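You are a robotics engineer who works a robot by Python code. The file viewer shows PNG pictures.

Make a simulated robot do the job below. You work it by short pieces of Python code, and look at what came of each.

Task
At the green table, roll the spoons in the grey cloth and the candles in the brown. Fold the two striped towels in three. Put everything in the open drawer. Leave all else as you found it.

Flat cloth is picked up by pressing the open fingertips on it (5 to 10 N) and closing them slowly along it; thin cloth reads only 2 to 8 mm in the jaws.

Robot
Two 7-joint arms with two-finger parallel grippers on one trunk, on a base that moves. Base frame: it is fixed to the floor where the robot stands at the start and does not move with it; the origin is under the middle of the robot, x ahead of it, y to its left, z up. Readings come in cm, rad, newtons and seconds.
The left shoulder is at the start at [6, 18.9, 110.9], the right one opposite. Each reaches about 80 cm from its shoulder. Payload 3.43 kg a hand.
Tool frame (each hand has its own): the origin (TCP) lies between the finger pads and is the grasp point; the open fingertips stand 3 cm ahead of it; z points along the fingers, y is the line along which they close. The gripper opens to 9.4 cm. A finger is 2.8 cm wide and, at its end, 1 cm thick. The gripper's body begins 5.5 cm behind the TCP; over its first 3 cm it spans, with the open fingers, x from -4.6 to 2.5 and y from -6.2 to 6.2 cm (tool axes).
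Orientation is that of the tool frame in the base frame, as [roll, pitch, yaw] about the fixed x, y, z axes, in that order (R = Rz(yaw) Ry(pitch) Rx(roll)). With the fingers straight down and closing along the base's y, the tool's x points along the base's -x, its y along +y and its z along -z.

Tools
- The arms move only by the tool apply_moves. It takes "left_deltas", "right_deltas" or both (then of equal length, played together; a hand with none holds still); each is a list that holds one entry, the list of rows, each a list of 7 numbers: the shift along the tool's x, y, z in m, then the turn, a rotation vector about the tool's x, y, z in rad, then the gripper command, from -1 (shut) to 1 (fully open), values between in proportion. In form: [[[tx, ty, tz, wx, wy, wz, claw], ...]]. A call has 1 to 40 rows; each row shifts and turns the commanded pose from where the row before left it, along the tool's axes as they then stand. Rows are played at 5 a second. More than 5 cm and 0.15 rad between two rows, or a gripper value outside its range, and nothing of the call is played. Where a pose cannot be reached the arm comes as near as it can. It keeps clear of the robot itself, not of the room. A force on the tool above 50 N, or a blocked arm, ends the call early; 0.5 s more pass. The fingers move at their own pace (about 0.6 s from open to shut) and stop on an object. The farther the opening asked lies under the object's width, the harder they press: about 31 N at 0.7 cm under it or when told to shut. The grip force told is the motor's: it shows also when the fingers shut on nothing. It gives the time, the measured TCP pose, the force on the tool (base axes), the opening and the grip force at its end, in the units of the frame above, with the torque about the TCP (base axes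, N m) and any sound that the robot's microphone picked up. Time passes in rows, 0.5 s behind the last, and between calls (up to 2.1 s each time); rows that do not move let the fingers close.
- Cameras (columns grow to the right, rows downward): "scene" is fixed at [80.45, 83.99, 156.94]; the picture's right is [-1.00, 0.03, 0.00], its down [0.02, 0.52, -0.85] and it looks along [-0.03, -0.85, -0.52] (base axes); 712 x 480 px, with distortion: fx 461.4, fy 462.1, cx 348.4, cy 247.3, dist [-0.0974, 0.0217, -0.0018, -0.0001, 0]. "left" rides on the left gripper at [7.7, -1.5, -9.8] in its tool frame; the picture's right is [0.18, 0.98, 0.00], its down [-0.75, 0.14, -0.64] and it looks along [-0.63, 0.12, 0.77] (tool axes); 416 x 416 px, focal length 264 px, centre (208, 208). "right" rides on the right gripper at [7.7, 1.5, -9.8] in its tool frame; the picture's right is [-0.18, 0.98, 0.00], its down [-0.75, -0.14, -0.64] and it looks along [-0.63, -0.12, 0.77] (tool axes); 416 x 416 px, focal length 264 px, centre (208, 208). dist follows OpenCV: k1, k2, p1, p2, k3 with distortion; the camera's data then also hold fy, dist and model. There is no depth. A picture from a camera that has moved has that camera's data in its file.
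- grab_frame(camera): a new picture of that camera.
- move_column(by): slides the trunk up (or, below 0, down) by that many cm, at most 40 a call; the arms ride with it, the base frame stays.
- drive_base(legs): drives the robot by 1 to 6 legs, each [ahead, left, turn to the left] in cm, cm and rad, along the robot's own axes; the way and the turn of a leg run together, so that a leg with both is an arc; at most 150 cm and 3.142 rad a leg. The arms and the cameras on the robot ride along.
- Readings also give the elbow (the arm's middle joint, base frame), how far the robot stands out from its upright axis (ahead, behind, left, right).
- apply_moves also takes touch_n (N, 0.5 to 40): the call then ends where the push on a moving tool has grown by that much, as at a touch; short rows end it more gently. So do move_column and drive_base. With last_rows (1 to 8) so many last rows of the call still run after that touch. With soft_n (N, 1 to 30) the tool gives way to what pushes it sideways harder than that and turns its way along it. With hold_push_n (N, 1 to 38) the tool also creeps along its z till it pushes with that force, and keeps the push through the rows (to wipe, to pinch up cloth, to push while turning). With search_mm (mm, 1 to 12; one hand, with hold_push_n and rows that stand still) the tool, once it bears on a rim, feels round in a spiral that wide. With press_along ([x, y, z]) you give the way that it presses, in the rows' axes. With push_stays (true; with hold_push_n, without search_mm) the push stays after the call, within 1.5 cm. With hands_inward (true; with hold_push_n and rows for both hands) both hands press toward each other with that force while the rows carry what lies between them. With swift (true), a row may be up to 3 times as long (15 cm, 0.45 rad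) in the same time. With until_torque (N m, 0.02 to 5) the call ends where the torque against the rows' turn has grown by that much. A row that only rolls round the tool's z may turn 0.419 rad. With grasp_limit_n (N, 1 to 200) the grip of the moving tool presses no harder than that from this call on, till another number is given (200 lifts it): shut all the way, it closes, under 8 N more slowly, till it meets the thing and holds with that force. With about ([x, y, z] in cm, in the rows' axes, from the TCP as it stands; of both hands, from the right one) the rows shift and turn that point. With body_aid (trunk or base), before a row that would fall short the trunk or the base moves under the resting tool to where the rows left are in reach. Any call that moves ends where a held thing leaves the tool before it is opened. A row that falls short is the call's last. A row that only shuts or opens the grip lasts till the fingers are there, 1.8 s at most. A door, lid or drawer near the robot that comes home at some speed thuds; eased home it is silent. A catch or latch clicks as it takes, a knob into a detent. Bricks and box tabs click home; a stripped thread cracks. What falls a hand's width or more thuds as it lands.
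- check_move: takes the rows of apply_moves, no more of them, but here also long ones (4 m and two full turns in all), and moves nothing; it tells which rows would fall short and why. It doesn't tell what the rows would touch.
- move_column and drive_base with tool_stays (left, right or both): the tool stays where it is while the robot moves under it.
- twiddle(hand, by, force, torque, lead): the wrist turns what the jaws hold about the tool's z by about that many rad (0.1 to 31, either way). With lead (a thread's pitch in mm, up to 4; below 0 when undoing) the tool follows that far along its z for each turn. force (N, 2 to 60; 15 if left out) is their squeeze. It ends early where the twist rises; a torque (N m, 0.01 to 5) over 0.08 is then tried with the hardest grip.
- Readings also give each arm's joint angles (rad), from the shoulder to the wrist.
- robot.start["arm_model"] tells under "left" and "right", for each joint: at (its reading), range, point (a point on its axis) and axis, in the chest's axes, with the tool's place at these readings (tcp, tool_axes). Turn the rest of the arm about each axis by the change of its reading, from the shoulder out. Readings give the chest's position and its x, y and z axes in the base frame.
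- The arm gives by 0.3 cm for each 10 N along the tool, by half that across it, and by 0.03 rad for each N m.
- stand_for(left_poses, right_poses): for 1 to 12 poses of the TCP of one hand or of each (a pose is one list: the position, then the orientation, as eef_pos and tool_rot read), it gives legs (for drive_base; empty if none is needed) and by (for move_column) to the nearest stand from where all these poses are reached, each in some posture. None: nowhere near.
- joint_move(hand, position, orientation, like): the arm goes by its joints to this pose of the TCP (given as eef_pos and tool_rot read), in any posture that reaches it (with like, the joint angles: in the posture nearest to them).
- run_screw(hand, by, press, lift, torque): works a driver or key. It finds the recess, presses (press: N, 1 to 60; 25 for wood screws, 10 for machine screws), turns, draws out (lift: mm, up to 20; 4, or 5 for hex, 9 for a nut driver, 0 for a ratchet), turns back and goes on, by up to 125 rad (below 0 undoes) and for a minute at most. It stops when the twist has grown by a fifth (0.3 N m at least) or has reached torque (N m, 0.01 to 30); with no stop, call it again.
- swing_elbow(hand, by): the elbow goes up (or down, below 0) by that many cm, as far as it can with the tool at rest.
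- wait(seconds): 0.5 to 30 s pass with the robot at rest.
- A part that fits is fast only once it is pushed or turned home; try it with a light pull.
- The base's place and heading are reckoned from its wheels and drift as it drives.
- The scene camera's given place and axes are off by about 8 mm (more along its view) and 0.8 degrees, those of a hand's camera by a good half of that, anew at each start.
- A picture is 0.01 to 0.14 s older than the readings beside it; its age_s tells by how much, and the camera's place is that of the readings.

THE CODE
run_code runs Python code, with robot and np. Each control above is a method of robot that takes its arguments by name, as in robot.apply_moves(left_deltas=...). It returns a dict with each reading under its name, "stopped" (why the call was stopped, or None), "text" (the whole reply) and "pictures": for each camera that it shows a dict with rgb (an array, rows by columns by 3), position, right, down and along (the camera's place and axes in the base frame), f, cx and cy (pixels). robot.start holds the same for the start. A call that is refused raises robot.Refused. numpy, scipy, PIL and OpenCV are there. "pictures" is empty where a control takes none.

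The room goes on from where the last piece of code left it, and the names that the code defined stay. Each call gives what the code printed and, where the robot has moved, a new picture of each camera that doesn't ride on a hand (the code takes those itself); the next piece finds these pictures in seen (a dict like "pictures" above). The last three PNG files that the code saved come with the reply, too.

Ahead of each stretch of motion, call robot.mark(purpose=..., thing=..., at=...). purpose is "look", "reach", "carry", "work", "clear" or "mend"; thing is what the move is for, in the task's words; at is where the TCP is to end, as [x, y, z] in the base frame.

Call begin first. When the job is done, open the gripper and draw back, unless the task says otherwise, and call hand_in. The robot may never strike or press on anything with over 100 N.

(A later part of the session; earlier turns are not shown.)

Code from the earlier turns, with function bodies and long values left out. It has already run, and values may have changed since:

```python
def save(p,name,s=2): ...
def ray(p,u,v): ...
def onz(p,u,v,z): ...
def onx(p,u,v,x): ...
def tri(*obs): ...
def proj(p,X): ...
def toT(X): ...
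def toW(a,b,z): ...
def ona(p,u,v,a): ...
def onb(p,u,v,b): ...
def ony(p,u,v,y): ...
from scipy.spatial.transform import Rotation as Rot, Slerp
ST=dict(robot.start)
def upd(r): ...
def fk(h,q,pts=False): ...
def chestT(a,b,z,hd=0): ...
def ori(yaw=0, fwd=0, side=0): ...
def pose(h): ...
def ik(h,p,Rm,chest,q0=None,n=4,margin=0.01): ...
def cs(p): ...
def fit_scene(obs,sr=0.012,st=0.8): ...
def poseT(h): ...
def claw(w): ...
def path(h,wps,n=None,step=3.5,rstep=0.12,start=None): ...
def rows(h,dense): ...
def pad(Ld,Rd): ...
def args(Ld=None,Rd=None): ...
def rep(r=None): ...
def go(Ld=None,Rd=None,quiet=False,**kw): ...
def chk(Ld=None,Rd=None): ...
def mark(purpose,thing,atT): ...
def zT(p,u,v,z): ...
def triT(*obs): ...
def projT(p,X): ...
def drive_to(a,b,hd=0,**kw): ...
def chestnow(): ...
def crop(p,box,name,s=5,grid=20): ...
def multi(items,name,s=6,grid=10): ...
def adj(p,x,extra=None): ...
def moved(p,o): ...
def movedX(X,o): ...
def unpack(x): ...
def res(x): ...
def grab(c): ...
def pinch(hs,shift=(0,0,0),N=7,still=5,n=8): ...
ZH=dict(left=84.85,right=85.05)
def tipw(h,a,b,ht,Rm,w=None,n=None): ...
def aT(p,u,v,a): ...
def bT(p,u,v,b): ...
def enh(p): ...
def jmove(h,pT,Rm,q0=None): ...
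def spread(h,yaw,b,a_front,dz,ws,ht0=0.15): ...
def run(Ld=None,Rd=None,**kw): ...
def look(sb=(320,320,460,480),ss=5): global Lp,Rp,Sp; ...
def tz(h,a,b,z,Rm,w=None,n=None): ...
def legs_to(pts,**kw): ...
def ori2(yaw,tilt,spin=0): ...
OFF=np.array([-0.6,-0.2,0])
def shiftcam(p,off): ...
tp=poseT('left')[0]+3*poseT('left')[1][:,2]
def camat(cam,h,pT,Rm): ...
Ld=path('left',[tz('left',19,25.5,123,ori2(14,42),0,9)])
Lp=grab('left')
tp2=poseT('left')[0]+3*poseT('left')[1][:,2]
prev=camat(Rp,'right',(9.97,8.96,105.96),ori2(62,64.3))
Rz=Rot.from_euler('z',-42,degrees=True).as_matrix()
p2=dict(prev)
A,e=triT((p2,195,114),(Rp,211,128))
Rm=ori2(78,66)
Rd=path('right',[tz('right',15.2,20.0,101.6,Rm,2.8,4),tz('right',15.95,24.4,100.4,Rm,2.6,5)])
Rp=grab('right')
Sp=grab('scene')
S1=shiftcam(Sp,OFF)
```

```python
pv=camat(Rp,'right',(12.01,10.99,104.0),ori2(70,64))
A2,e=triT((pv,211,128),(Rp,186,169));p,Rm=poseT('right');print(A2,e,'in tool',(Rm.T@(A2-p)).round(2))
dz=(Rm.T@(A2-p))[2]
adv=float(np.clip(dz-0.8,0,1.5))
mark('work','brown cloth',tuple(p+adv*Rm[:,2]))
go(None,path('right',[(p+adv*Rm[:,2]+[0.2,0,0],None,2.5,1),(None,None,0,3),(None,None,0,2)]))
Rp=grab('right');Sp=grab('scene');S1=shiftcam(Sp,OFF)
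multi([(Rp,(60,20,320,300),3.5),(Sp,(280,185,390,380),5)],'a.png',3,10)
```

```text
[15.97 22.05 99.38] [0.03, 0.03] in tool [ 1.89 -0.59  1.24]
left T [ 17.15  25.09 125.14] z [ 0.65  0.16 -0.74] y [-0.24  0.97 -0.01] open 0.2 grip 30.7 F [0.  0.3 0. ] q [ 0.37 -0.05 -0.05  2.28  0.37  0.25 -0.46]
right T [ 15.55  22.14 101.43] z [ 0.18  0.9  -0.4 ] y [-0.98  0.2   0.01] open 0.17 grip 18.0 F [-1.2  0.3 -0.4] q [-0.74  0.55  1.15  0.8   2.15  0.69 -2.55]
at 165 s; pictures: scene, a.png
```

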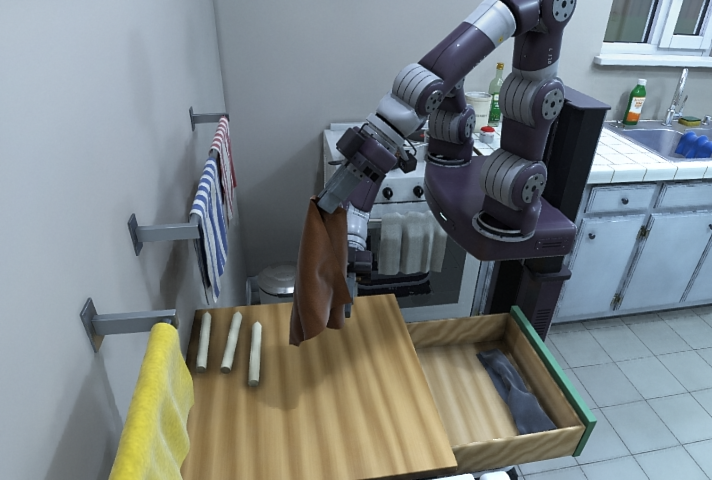

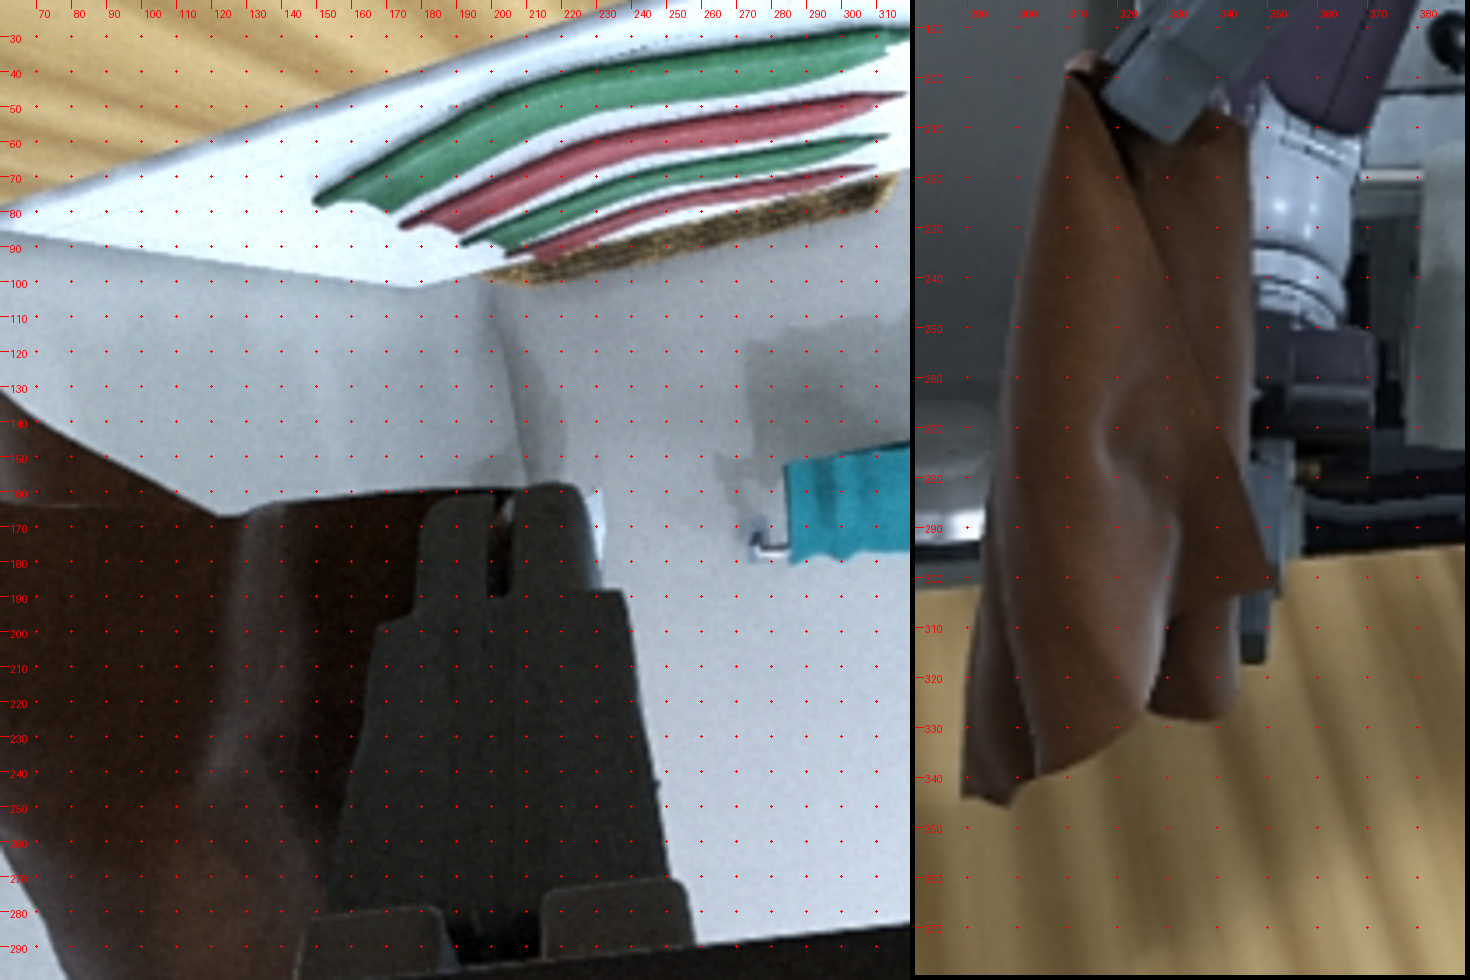

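```python
def tips(h): p,Rm=poseT(h);return p+3*Rm[:,2]
print(tips('left'),tips('right'))
Ld=[];Rd=[]
wl=[((19,28,122),ori2(20,40)),((18,32.5,119),ori2(35,32)),((14,34,116),ori2(55,25)),((9,31.5,115),ori2(70,20,15)),((5,26.5,114.5),ori2(75,20,40))]
wr=[((16.3,18,102.5),ori2(75,62)),((18,14.5,106.5),ori2(72,56,12)),((21,14,111),ori2(66,52,32)),((24.5,17,114),ori2(60,50,58)),((26.8,22.5,114.5),ori2(58,48,85))]
for (a,_),(b,_) in zip(wl,wr): print(round(np.linalg.norm(np.array(a)-b),1),end=' ')
Ld=path('left',[tz('left',*p,R_,0,4) for p,R_ in wl]);Rd=path('right',[tz('right',*p,R_,0,4) for p,R_ in wr])
mark('carry','brown cloth',tuple(Rd[-1][0]))
run(Ld,Rd)
look((220,130,460,480),3)
```

```text
[ 19.10100462  25.56424457 122.90656097] [ 16.09029508  24.83240525 100.21843191]
22.1 21.9 21.8 21.2 22.2 left T [  4.65  25.44 117.35] z [ 0.09  0.34 -0.94] y [-0.9  -0.38 -0.22] open 0.2 grip 31.3 F [0.2 0.2 0.1] q [ 0.25 -0.11  0.08  2.36 -0.5   0.69  2.13]
right T [ 25.56  20.58 116.53] z [ 0.4   0.63 -0.67] y [-0.43 -0.52 -0.74] open 0.17 grip 17.8 F [-1.2  0.   0. ] q [-0.72  0.58  0.43  1.05  0.67  0.33 -2.31]
at 172 s; pictures: scene, a.png, b.png
```

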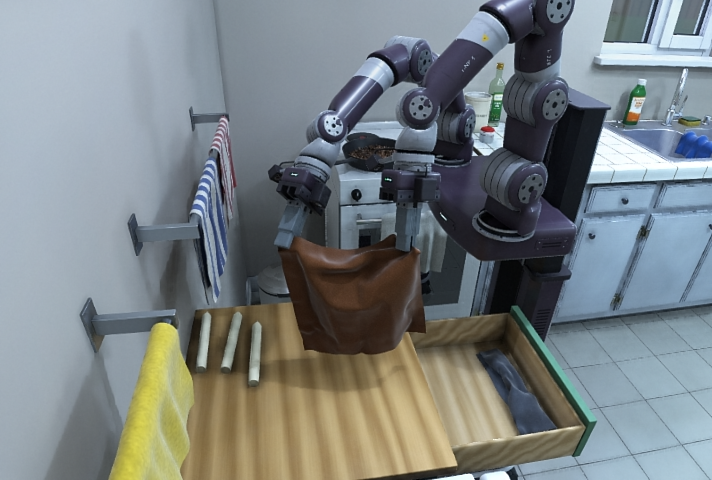

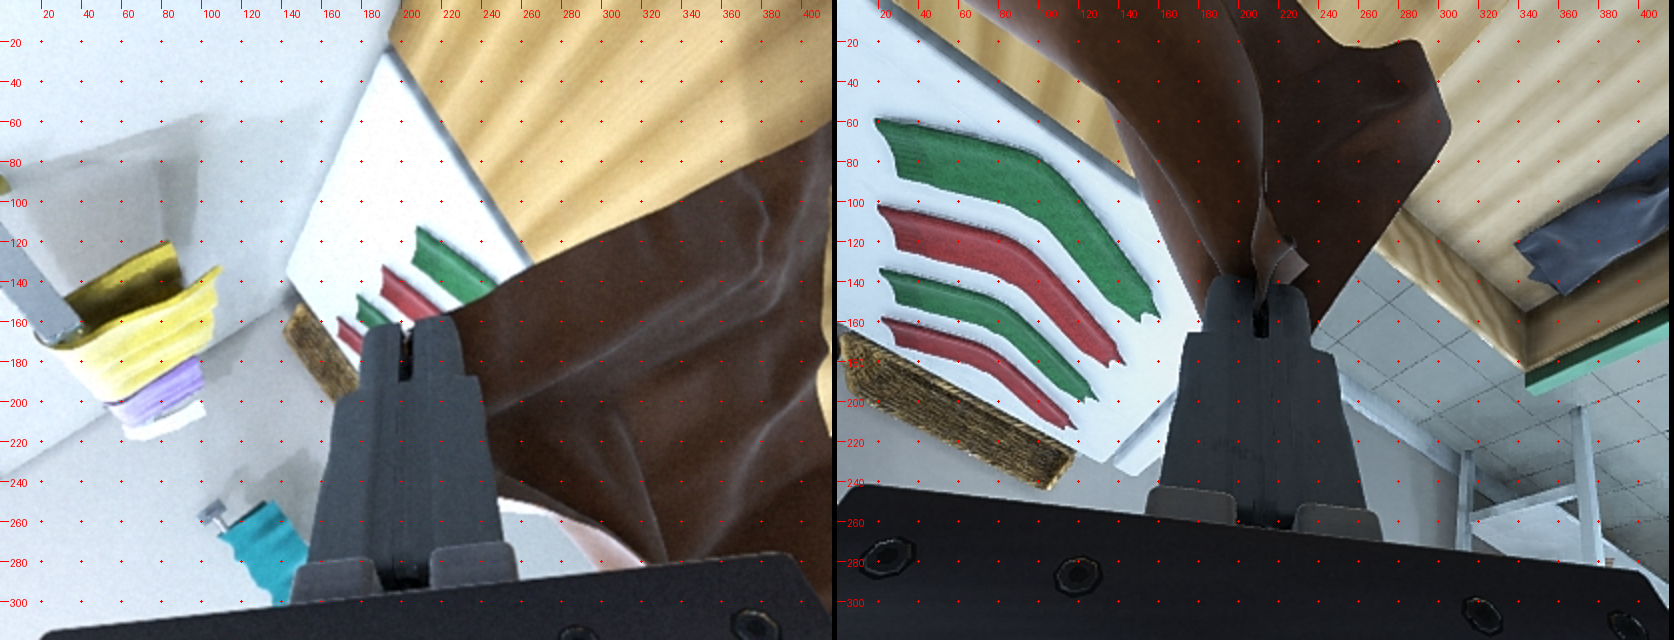

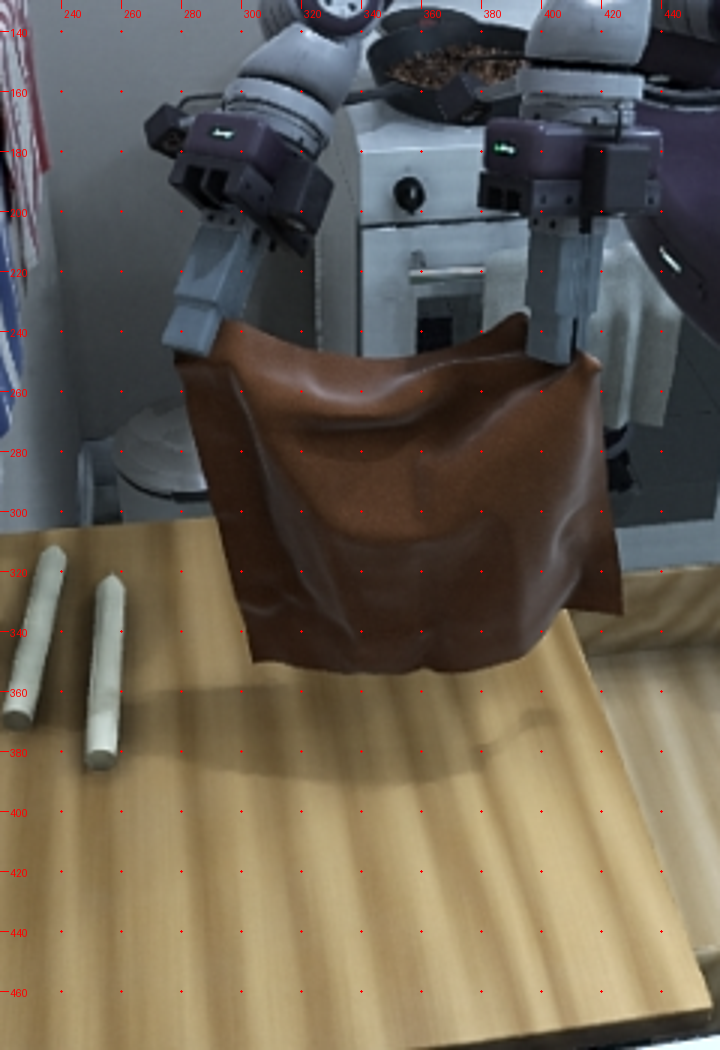

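```python
S1=shiftcam(Sp,OFF)
for b in (20,23,26): print(b,[bT(S1,u,v,b) for u,v in [(278,247),(304,350),(360,353),(427,334),(419,251),(350,248)]])
print(tips('left'),tips('right'))
print(triT((S1,427,334),(Lp,288,20)),triT((S1,427,334),(Lp,306,62)))
```

```text
20 [array([ 26.8,  20. , 112.8]), array([23.1, 20. , 86.8]), array([11. , 20. , 84.6]), array([-3.7, 20. , 88.6]), array([  0.2,  20. , 110.2]), array([ 13.5,  20. , 111.8])]
23 [array([ 26.7,  23. , 114.7]), array([23.1, 23. , 89.7]), array([11.5, 23. , 87.6]), array([-2.6, 23. , 91.5]), array([  1.1,  23. , 112.2]), array([ 13.9,  23. , 113.6])]
26 [array([ 26.5,  26. , 116.5]), array([23.1, 26. , 92.6]), array([12. , 26. , 90.6]), array([-1.5, 26. , 94.3]), array([  2.1,  26. , 114.1]), array([ 14.3,  26. , 115.5])]
[  4.92706457  26.45058839 114.53855643] [ 26.76445025  22.45985585 114.52350876]
(array([ 0.62, 25.45, 93.66]), [2.26, 2.26]) (array([-1.31, 26.18, 94.41]), [0.12, 0.12])
at 172 s; pictures: none, as the robot has not moved
```

```python
wl=[((5.2,30.5,110),ori2(75,20,42)),((5.0,31,106.5),ori2(75,20,44)),((4.8,25,100.7),ori2(78,18,44)),((4.6,18.5,95),ori2(80,16,44)),((4.4,12,89.5),ori2(82,14,44)),((4.3,8.3,86.7),ori2(84,12,44)),((4.3,6.6,86.0),ori2(84,12,44))]
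wr=[((27.2,27.3,113),ori2(58,52,86)),((27.0,28.3,109.8),ori2(58,54,87)),((26.8,22,103.4),ori2(62,50,88)),((26.6,15.5,97),ori2(68,47,90)),((26.5,9,91),ori2(74,44,92)),((26.4,5.1,87.6),ori2(78,42,94)),((26.4,3.2,86.4),ori2(80,42,95))]
ns=[3,2,4,4,4,3,2]
Ld=path('left',[tz('left',*p,R_,0,n) for (p,R_),n in zip(wl,ns)]);Rd=path('right',[tz('right',*p,R_,0,n) for (p,R_),n in zip(wr,ns)])
mark('carry','brown cloth',tuple(Rd[-1][0]))
run(Ld,Rd)
look((240,250,460,430),5)
```

```text
NOT RUN: left hand would fall short: row 20 (row 20: joint 3, 7 at its end (1 is at the shoulder); short by 0.9 cm and 0.017 rad; another posture of the arm reaches the last pose; with body_aid the robot looks for a place from which the rows are in reach)
right hand would fall short: row 15, 16, 17, 18, 19, 20, 21, 22 (row 15: joint 4, 7 at its end (1 is at the shoulder); short by 1.3 cm and 0.017 rad; another posture of the arm reaches the last pose; with body_aid the robot looks for a place from which the rows are in reach)
at 172 s; pictures: scene, a.png, b.png
```

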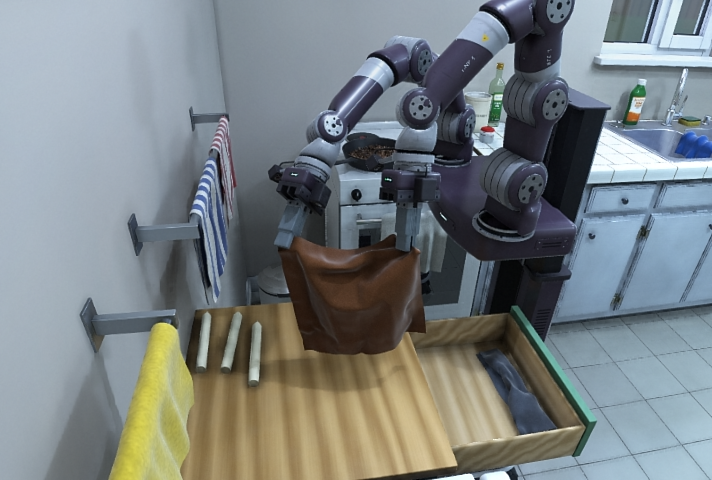

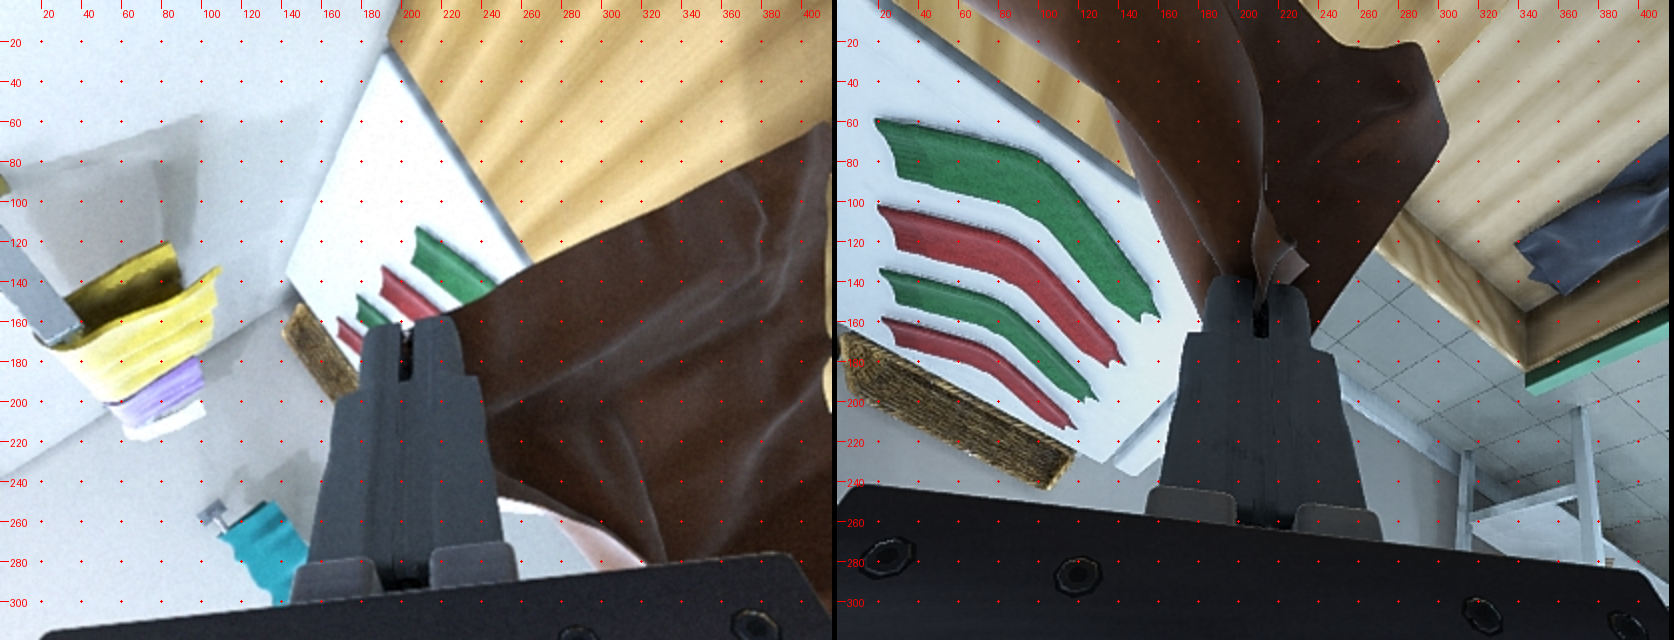

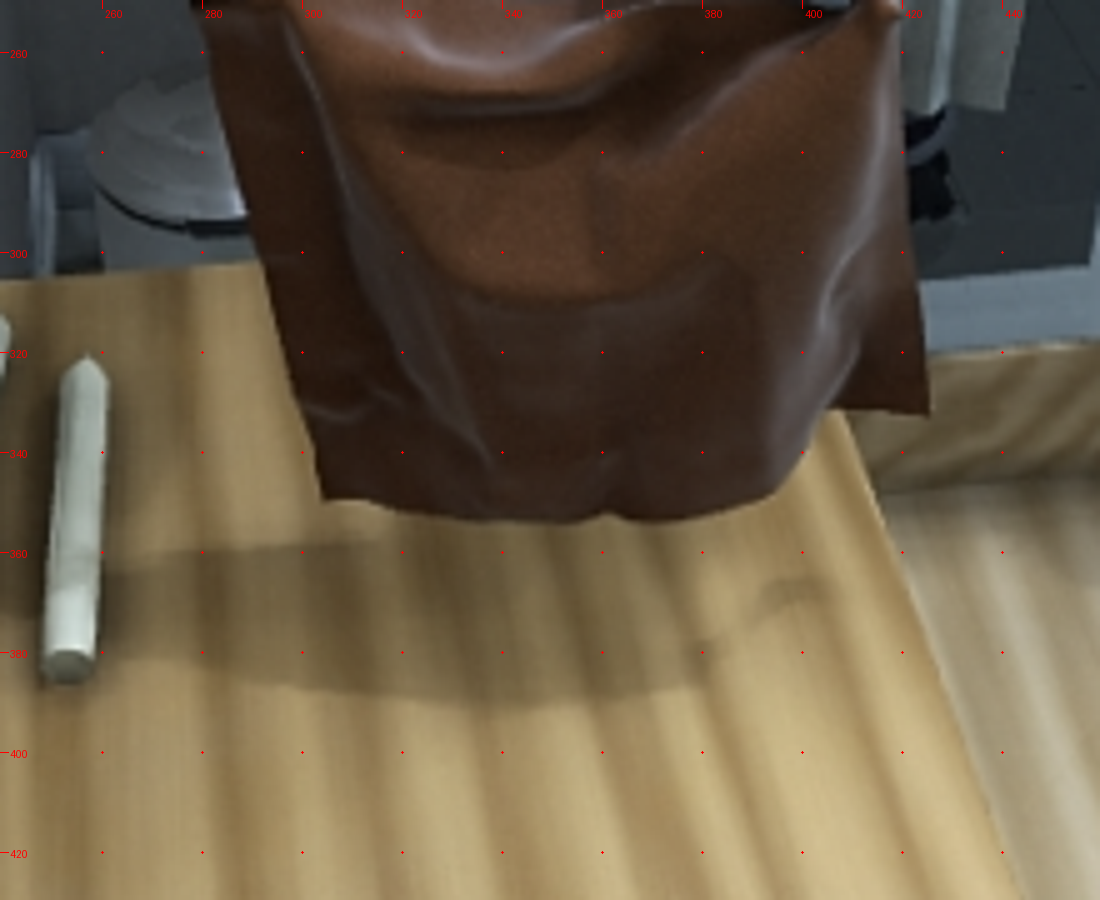

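```python
PL=[(6.2,30.5,110),(6.4,31,106.5),(6,25,100.7),(5.3,18.5,95),(4.7,12,89.5),(4.4,8.3,86.7),(4.3,6.6,86.0)]
PR=[(28.2,27.3,113),(28.4,28.3,109.8),(28,22,103.4),(27.4,15.5,97),(26.8,9,91),(26.5,5.1,87.6),(26.4,3.2,86.4)]
def mk(lend,rend):
    l0=np.array([75,20,40.]);r0=np.array([58,50,85.])
    ss=[0,0.05,0.25,0.5,0.75,0.9,1]
    Ld=path('left',[tz('left',*p,ori2(*(l0+(np.array(lend)-l0)*s)),0,n) for p,s,n in zip(PL,ss,ns)])
    Rd=path('right',[tz('right',*p,ori2(*(r0+(np.array(rend)-r0)*s)),0,n) for p,s,n in zip(PR,ss,ns)])
    return Ld,Rd
for lend,rend in [((75,4,35),(62,40,72)),((70,0,35),(60,36,62)),((70,0,25),(55,35,55))]:
    Ld,Rd=mk(lend,rend);t=robot.check_move(**args(Ld,Rd))['text'];print(lend,rend,t)
    if t.startswith('every'): break
if t.startswith('every'):
    go(Ld,Rd);look((240,250,460,430),5)
```

```text
(75, 4, 35) (62, 40, 72) every row is in reach
left T [ 4.27  6.32 89.1 ] z [ 0.02  0.07 -1.  ] y [-0.94 -0.34 -0.04] open 0.2 grip 30.8 F [0.3 0.1 0.1] q [-0.31  0.2   1.16  1.72 -0.78  0.1   3.02]
right T [25.41  1.58 88.72] z [ 0.3   0.57 -0.77] y [-0.62 -0.5  -0.61] open 0.17 grip 17.7 F [-0.8  0.2 -0.3] q [-0.37  0.63  1.52  0.24  1.2   0.46 -3.  ]
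at 177 s; pictures: scene, a.png, b.png
```

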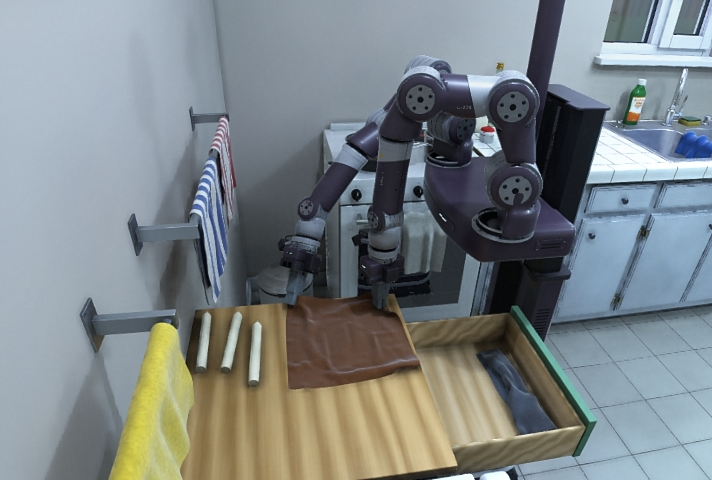

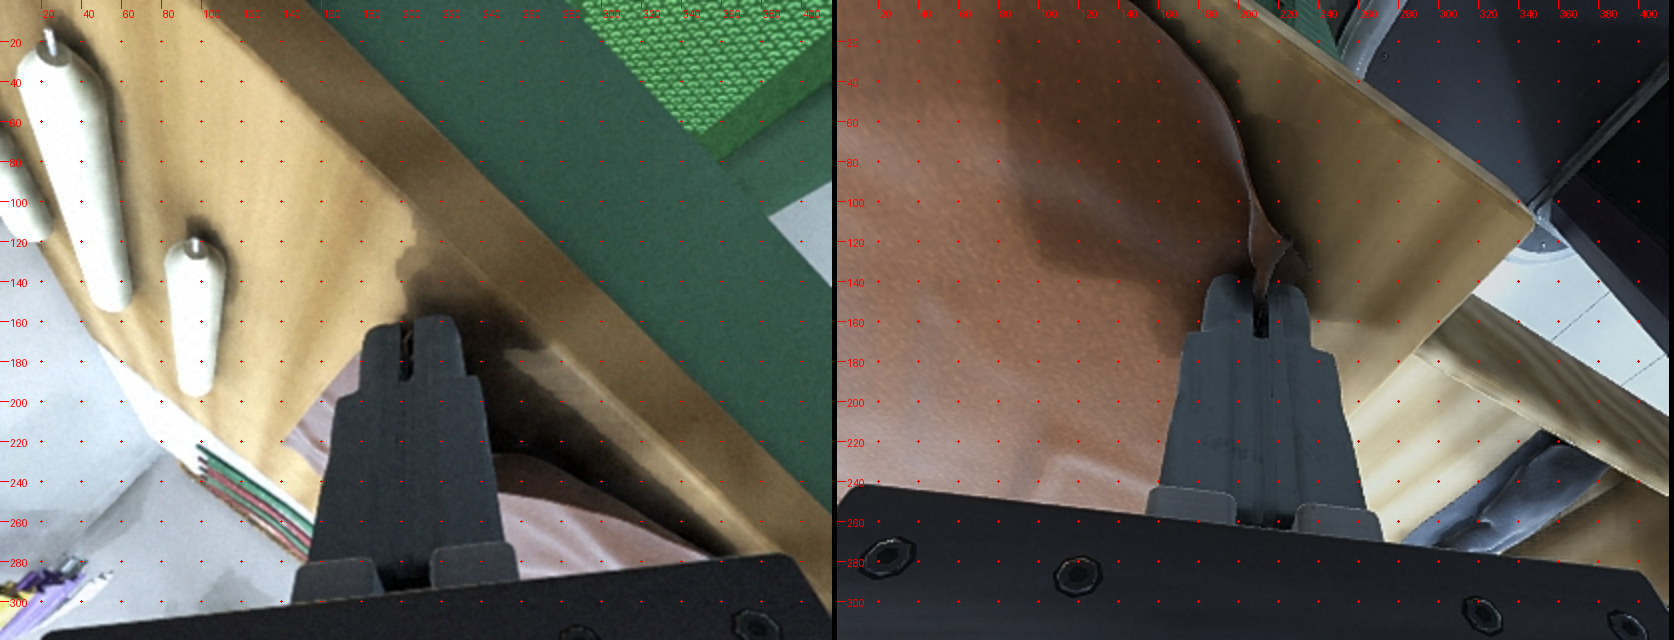

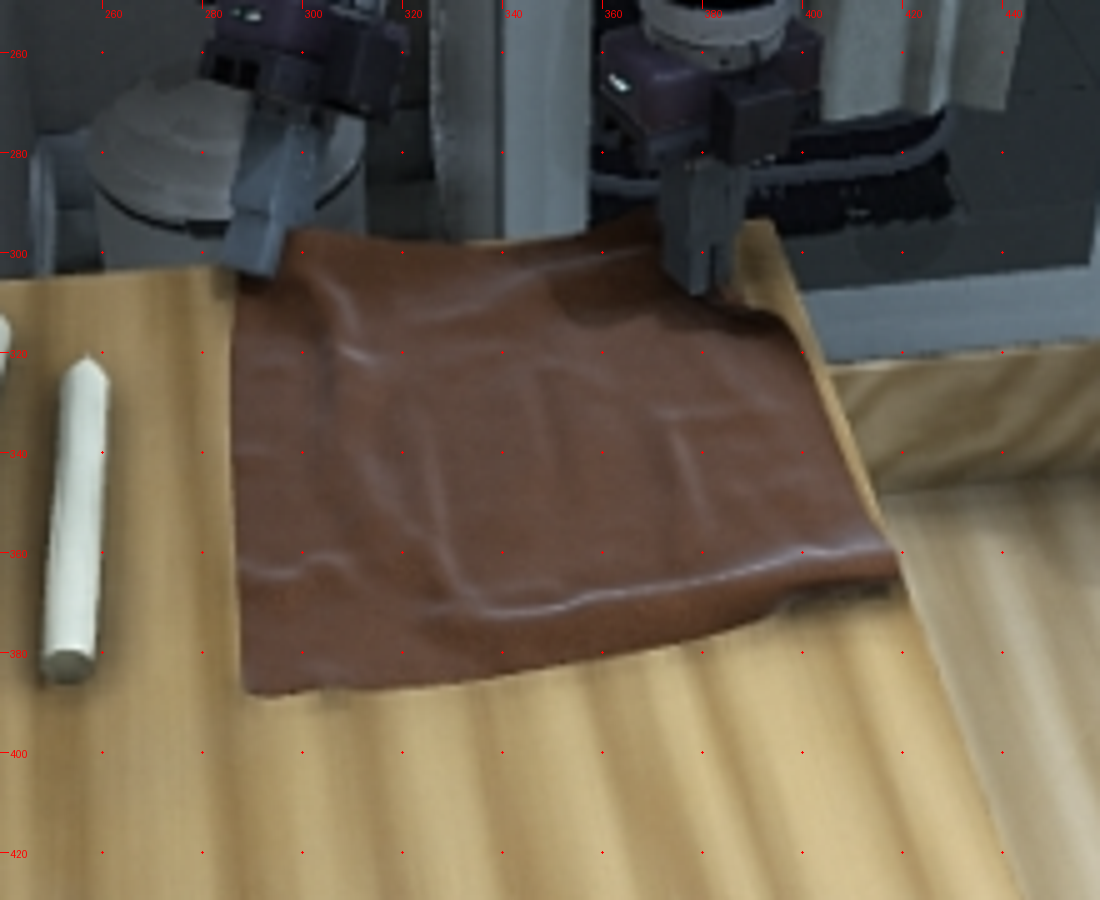

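```python
mark('reach','candles',(33.6,17.9,92))
Rl0_=poseT('left')[1];Rr0_=poseT('right')[1]
Ld=path('left',[tz('left',4.2,6.2,86.1,Rl0_,2.5,2),tz('left',4.2,5.6,90,ori2(75,4,30),3,3),tz('left',20,14,96,ori(92,3),4,7),tz('left',32.5,17.9,90.5,ori(90,6),4.2,5)])
Rd=path('right',[tz('right',26.3,3.0,87.0,Rr0_,2.2,2),tz('right',24.5,-1,90,ori2(62,38,66),3,3),tz('right',18,-10,96,ori2(70,15,25),3.5,8),tz('right',16,-11,96,ori(90,0),3.5,4)])
run(Ld,Rd)
look((230,270,450,420),5)
```

```text
left T [32.26 17.85 93.37] z [ 0.1 -0.  -1. ] y [-1.   0.  -0.1] open 4.0 grip 0.3 F [ 0.2 -0.   0.4] q [0.1  0.96 0.31 1.13 0.02 0.65 1.45]
right T [ 16.2  -10.98  98.97] z [-0.  0. -1.] y [-1.  0.  0.] open 3.58 grip 0.1 F [0.1 1.  0. ] q [-0.38  0.11  1.2   1.11  0.    0.72 -1.19]
at 181 s; pictures: scene, a.png, b.png
```

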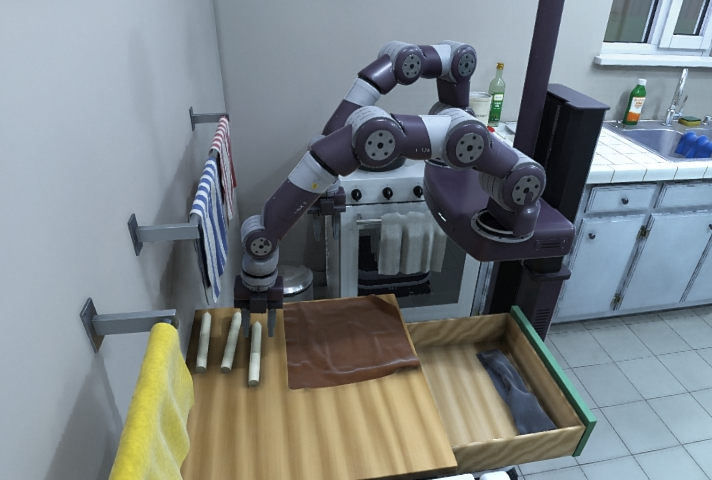

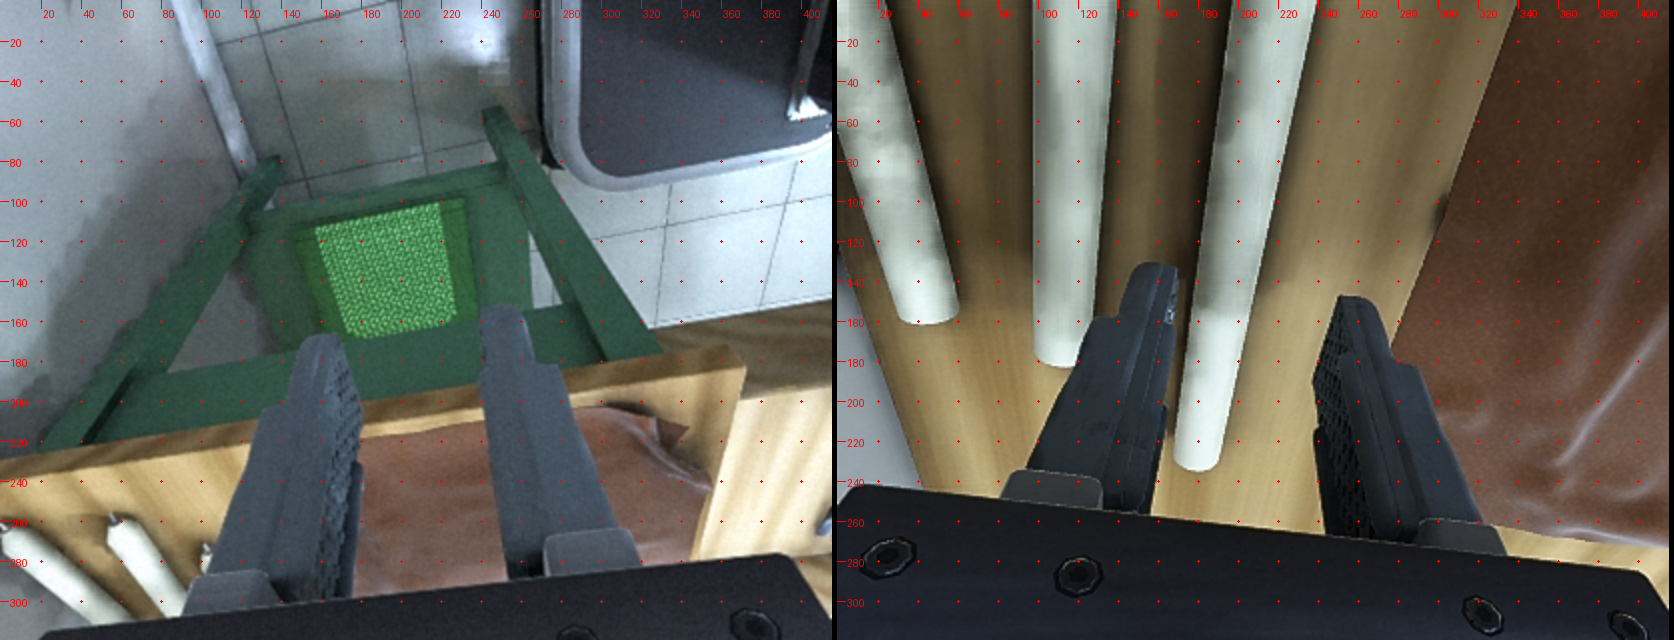

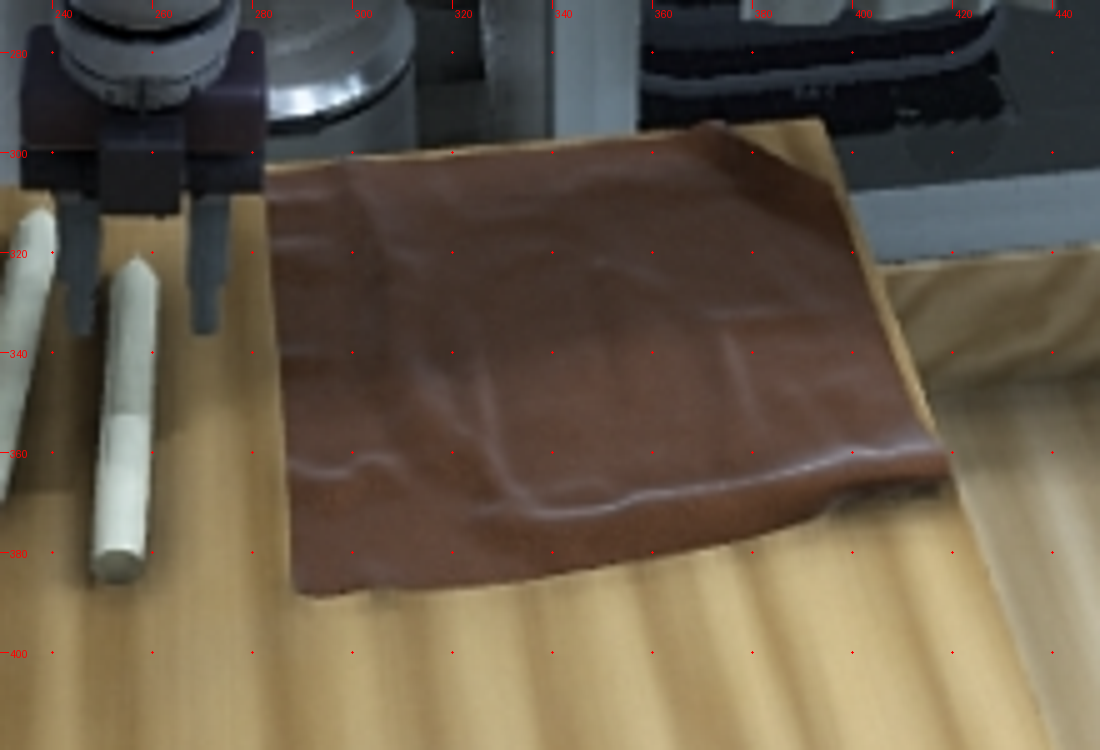

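```python
S1=shiftcam(Sp,OFF)
print('cloth',[zT(S1,u,v,84.8) for u,v in [(283,304),(288.5,389),(340,385),(392,373),(419,364),(408,338),(396,308),(368,297),(330,300)]])
print('R',[zT(Rp,u,v,84.9) for u,v in [(180,217),(240,210),(300,203),(343,213),(355,244),(347,275),(372,183)]])
cz=ZH['left']+1.05
print('c3',[zT(Lp,u,v,cz) for u,v in [(216,5),(200,100),(179,229)]],'c2',[zT(Lp,u,v,cz) for u,v in [(117.5,5),(114,100),(109,176)]],'c1',[zT(Lp,u,v,cz) for u,v in [(14,20),(30,100),(45,154)]])
print('width',zT(Lp,194,5,cz),zT(Lp,239,5,cz),'cloth edge',zT(Lp,338,0,84.9),zT(Lp,277,170,84.9))
print('S',[zT(S1,u,v,85.7) for u,v in [(206.5,311),(200.5,369),(238,311),(225,369.5),(257,321),(253,382.5)]])
```

```text
cloth [array([27.62,  1.15, 84.8 ]), array([26.7 , 28.69, 84.8 ]), array([16.32, 28.75, 84.8 ]), array([ 5.2 , 26.76, 84.8 ]), array([-1.06, 24.93, 84.8 ]), array([-0.57, 16.7 , 84.8 ]), array([-0.1 ,  5.75, 84.8 ]), array([ 6.09,  0.59, 84.8 ]), array([15.82,  0.77, 84.8 ])]
R [array([21.65,  0.51, 84.9 ]), array([14.59,  0.73, 84.9 ]), array([ 7.84,  0.95, 84.9 ]), array([ 2.88,  3.37, 84.9 ]), array([ 0.66,  9.09, 84.9 ]), array([ 0.74, 15.66, 84.9 ]), array([ 0.42, -0.42, 84.9 ])]
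c3 [array([33.49, 11.34, 85.9 ]), array([33.53, 16.18, 85.9 ]), array([33.56, 27.77, 85.9 ])] c2 [array([38.62, 12.3 , 85.9 ]), array([39.03, 17.36, 85.9 ]), array([39.71, 23.49, 85.9 ])] c1 [array([44.55, 14.1 , 85.9 ]), array([44.75, 18.59, 85.9 ]), array([44.6 , 22.66, 85.9 ])]
width [34.62 11.55 85.9 ] [32.34 11.12 85.9 ] cloth edge [27.34 10.   84.9 ] [26.89 20.4  84.9 ]
S [array([46.04,  3.18, 85.7 ]), array([44.82, 22.35, 85.7 ]), array([38.41,  3.92, 85.7 ]), array([39.7 , 22.95, 85.7 ]), array([33.68,  8.09, 85.7 ]), array([33.73, 27.08, 85.7 ])]
at 181 s; pictures: none, as the robot has not moved
```

```python
Rm=ori(90,5)
run(path('left',[tipw('left',33.55,18.4,2.5,Rm,3.7,2),tipw('left',33.55,18.4,0.5,Rm,3.7,2)]),None,quiet=True)
go(path('left',[(None,None,0,1),(None,None,0,3)]),None,grasp_limit_n=14)
if 1.8<ST['left_opening']<2.6:
    mark('carry','candles',(12.8,15,88.6))
    run(path('left',[tipw('left',32.5,18.3,4,Rm,0,2),tipw('left',16,15.2,4.5,ori(90,1),0,5),tipw('left',12.9,14.9,1.8,ori(90,0),0,2)]),None,quiet=True)
    run(path('left',[tipw('left',12.8,14.9,0.65,ori(90,0),0,4)]),None,touch_n=2)
look((230,270,450,420),5)
```

```text
left T [33.27 18.38 88.33] z [ 0.09 -0.01 -1.  ] y [-1.    0.   -0.09] open 2.02 grip 14.9 F [ 0.2 -0.4  0.6] q [0.11 1.13 0.29 0.99 0.03 0.64 1.43]
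right T [ 16.2  -11.03  98.96] z [-0.01  0.   -1.  ] y [-1.    0.    0.01] open 3.58 grip 0.0 F [ 0.1  0.9 -0.1] q [-0.38  0.11  1.2   1.11  0.    0.73 -1.2 ]
STOPPED stopped in row 4 (left hand): the force on the tool changed by as much as was asked; the commanded pose now lies on the row's line, as far along as the tool got
left T [12.84 14.95 88.54] z [ 0. -0. -1.] y [-1.  0. -0.] open 1.99 grip 15.3 F [ 0.2 -0.1  0.5] q [0.08 0.6  0.68 1.71 0.03 0.15 1.47]
right T [ 16.2  -11.02  98.96] z [-0.01  0.   -1.  ] y [-1.   -0.    0.01] open 3.58 grip 0.0 F [-0.3  0.7 -0.2] q [-0.38  0.11  1.2   1.11  0.    0.73 -1.2 ]
at 188 s; pictures: scene, a.png, b.png
```

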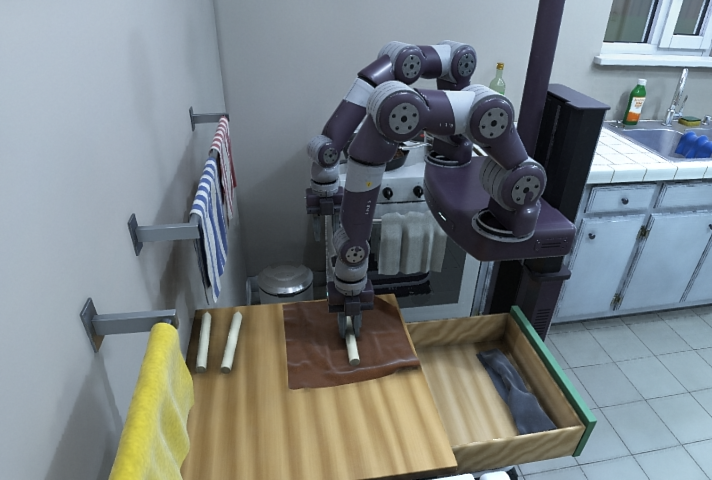

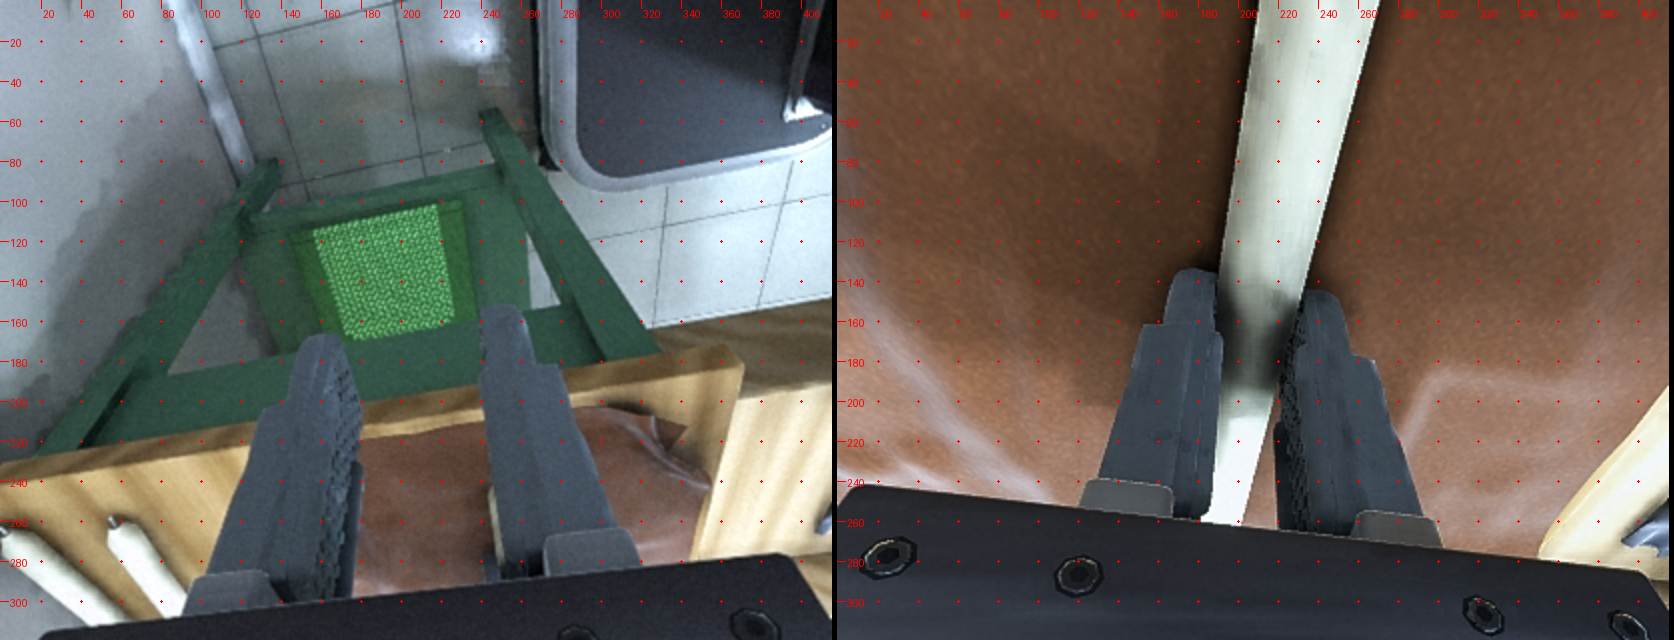

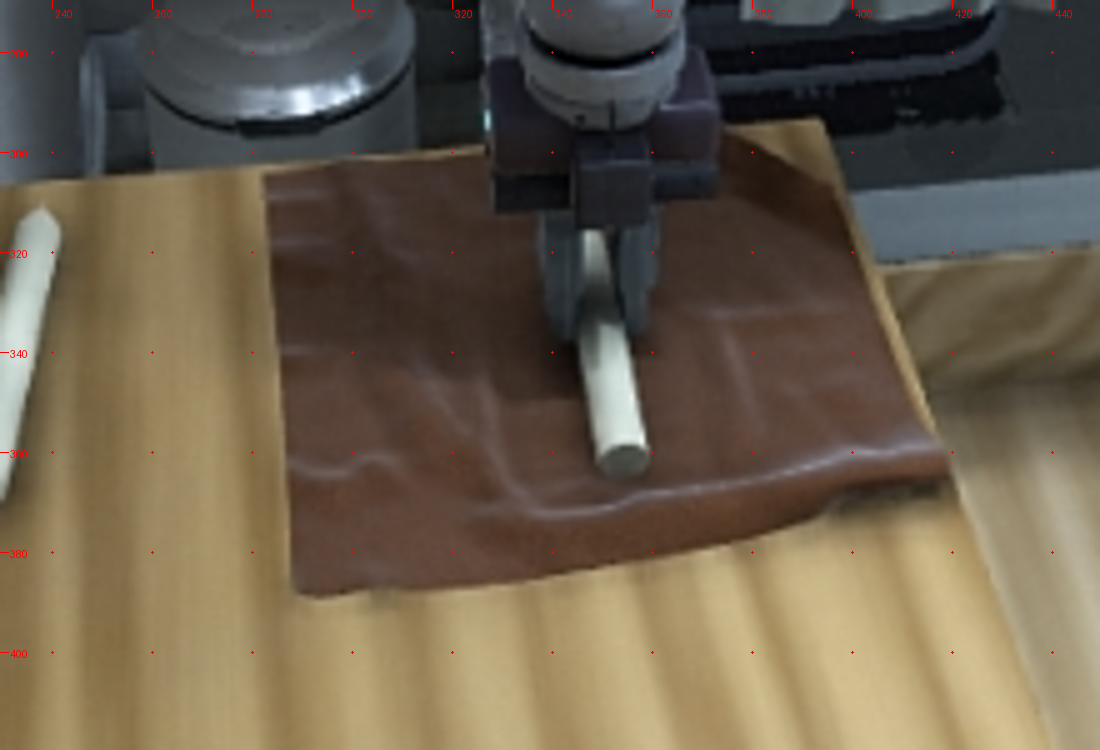

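```python
go(path('left',[(None,None,2.6,2),(None,None,2.6,2)]),None,quiet=True)
mark('reach','candles',(38,14.3,89))
Rm=ori2(-5,18,90)
run(path('left',[tipw('left',12.85,14.9,1.2,ori(90,0),3.4,1),tipw('left',13,14.9,4,ori(90,0),3.4,2),tipw('left',34,14.6,6.5,ori2(-5,16,90),3.4,7),tipw('left',37.9,14.4,4.2,Rm,3.2,2)]),None)
look((190,270,410,420),5)
```

```text
left T [36.98 14.53 91.97] z [ 0.31 -0.03 -0.95] y [-0.95  0.08 -0.31] open 3.11 grip 0.2 F [ 0.   0.3 -0.1] q [0.05 1.01 0.35 1.06 0.11 0.42 1.35]
right T [ 16.21 -11.02  98.95] z [-0.01 -0.   -1.  ] y [-1.   -0.    0.01] open 3.58 grip 0.1 F [-0.1  0.7  0. ] q [-0.38  0.11  1.2   1.11  0.    0.72 -1.19]
at 192 s; pictures: scene, a.png, b.png
```

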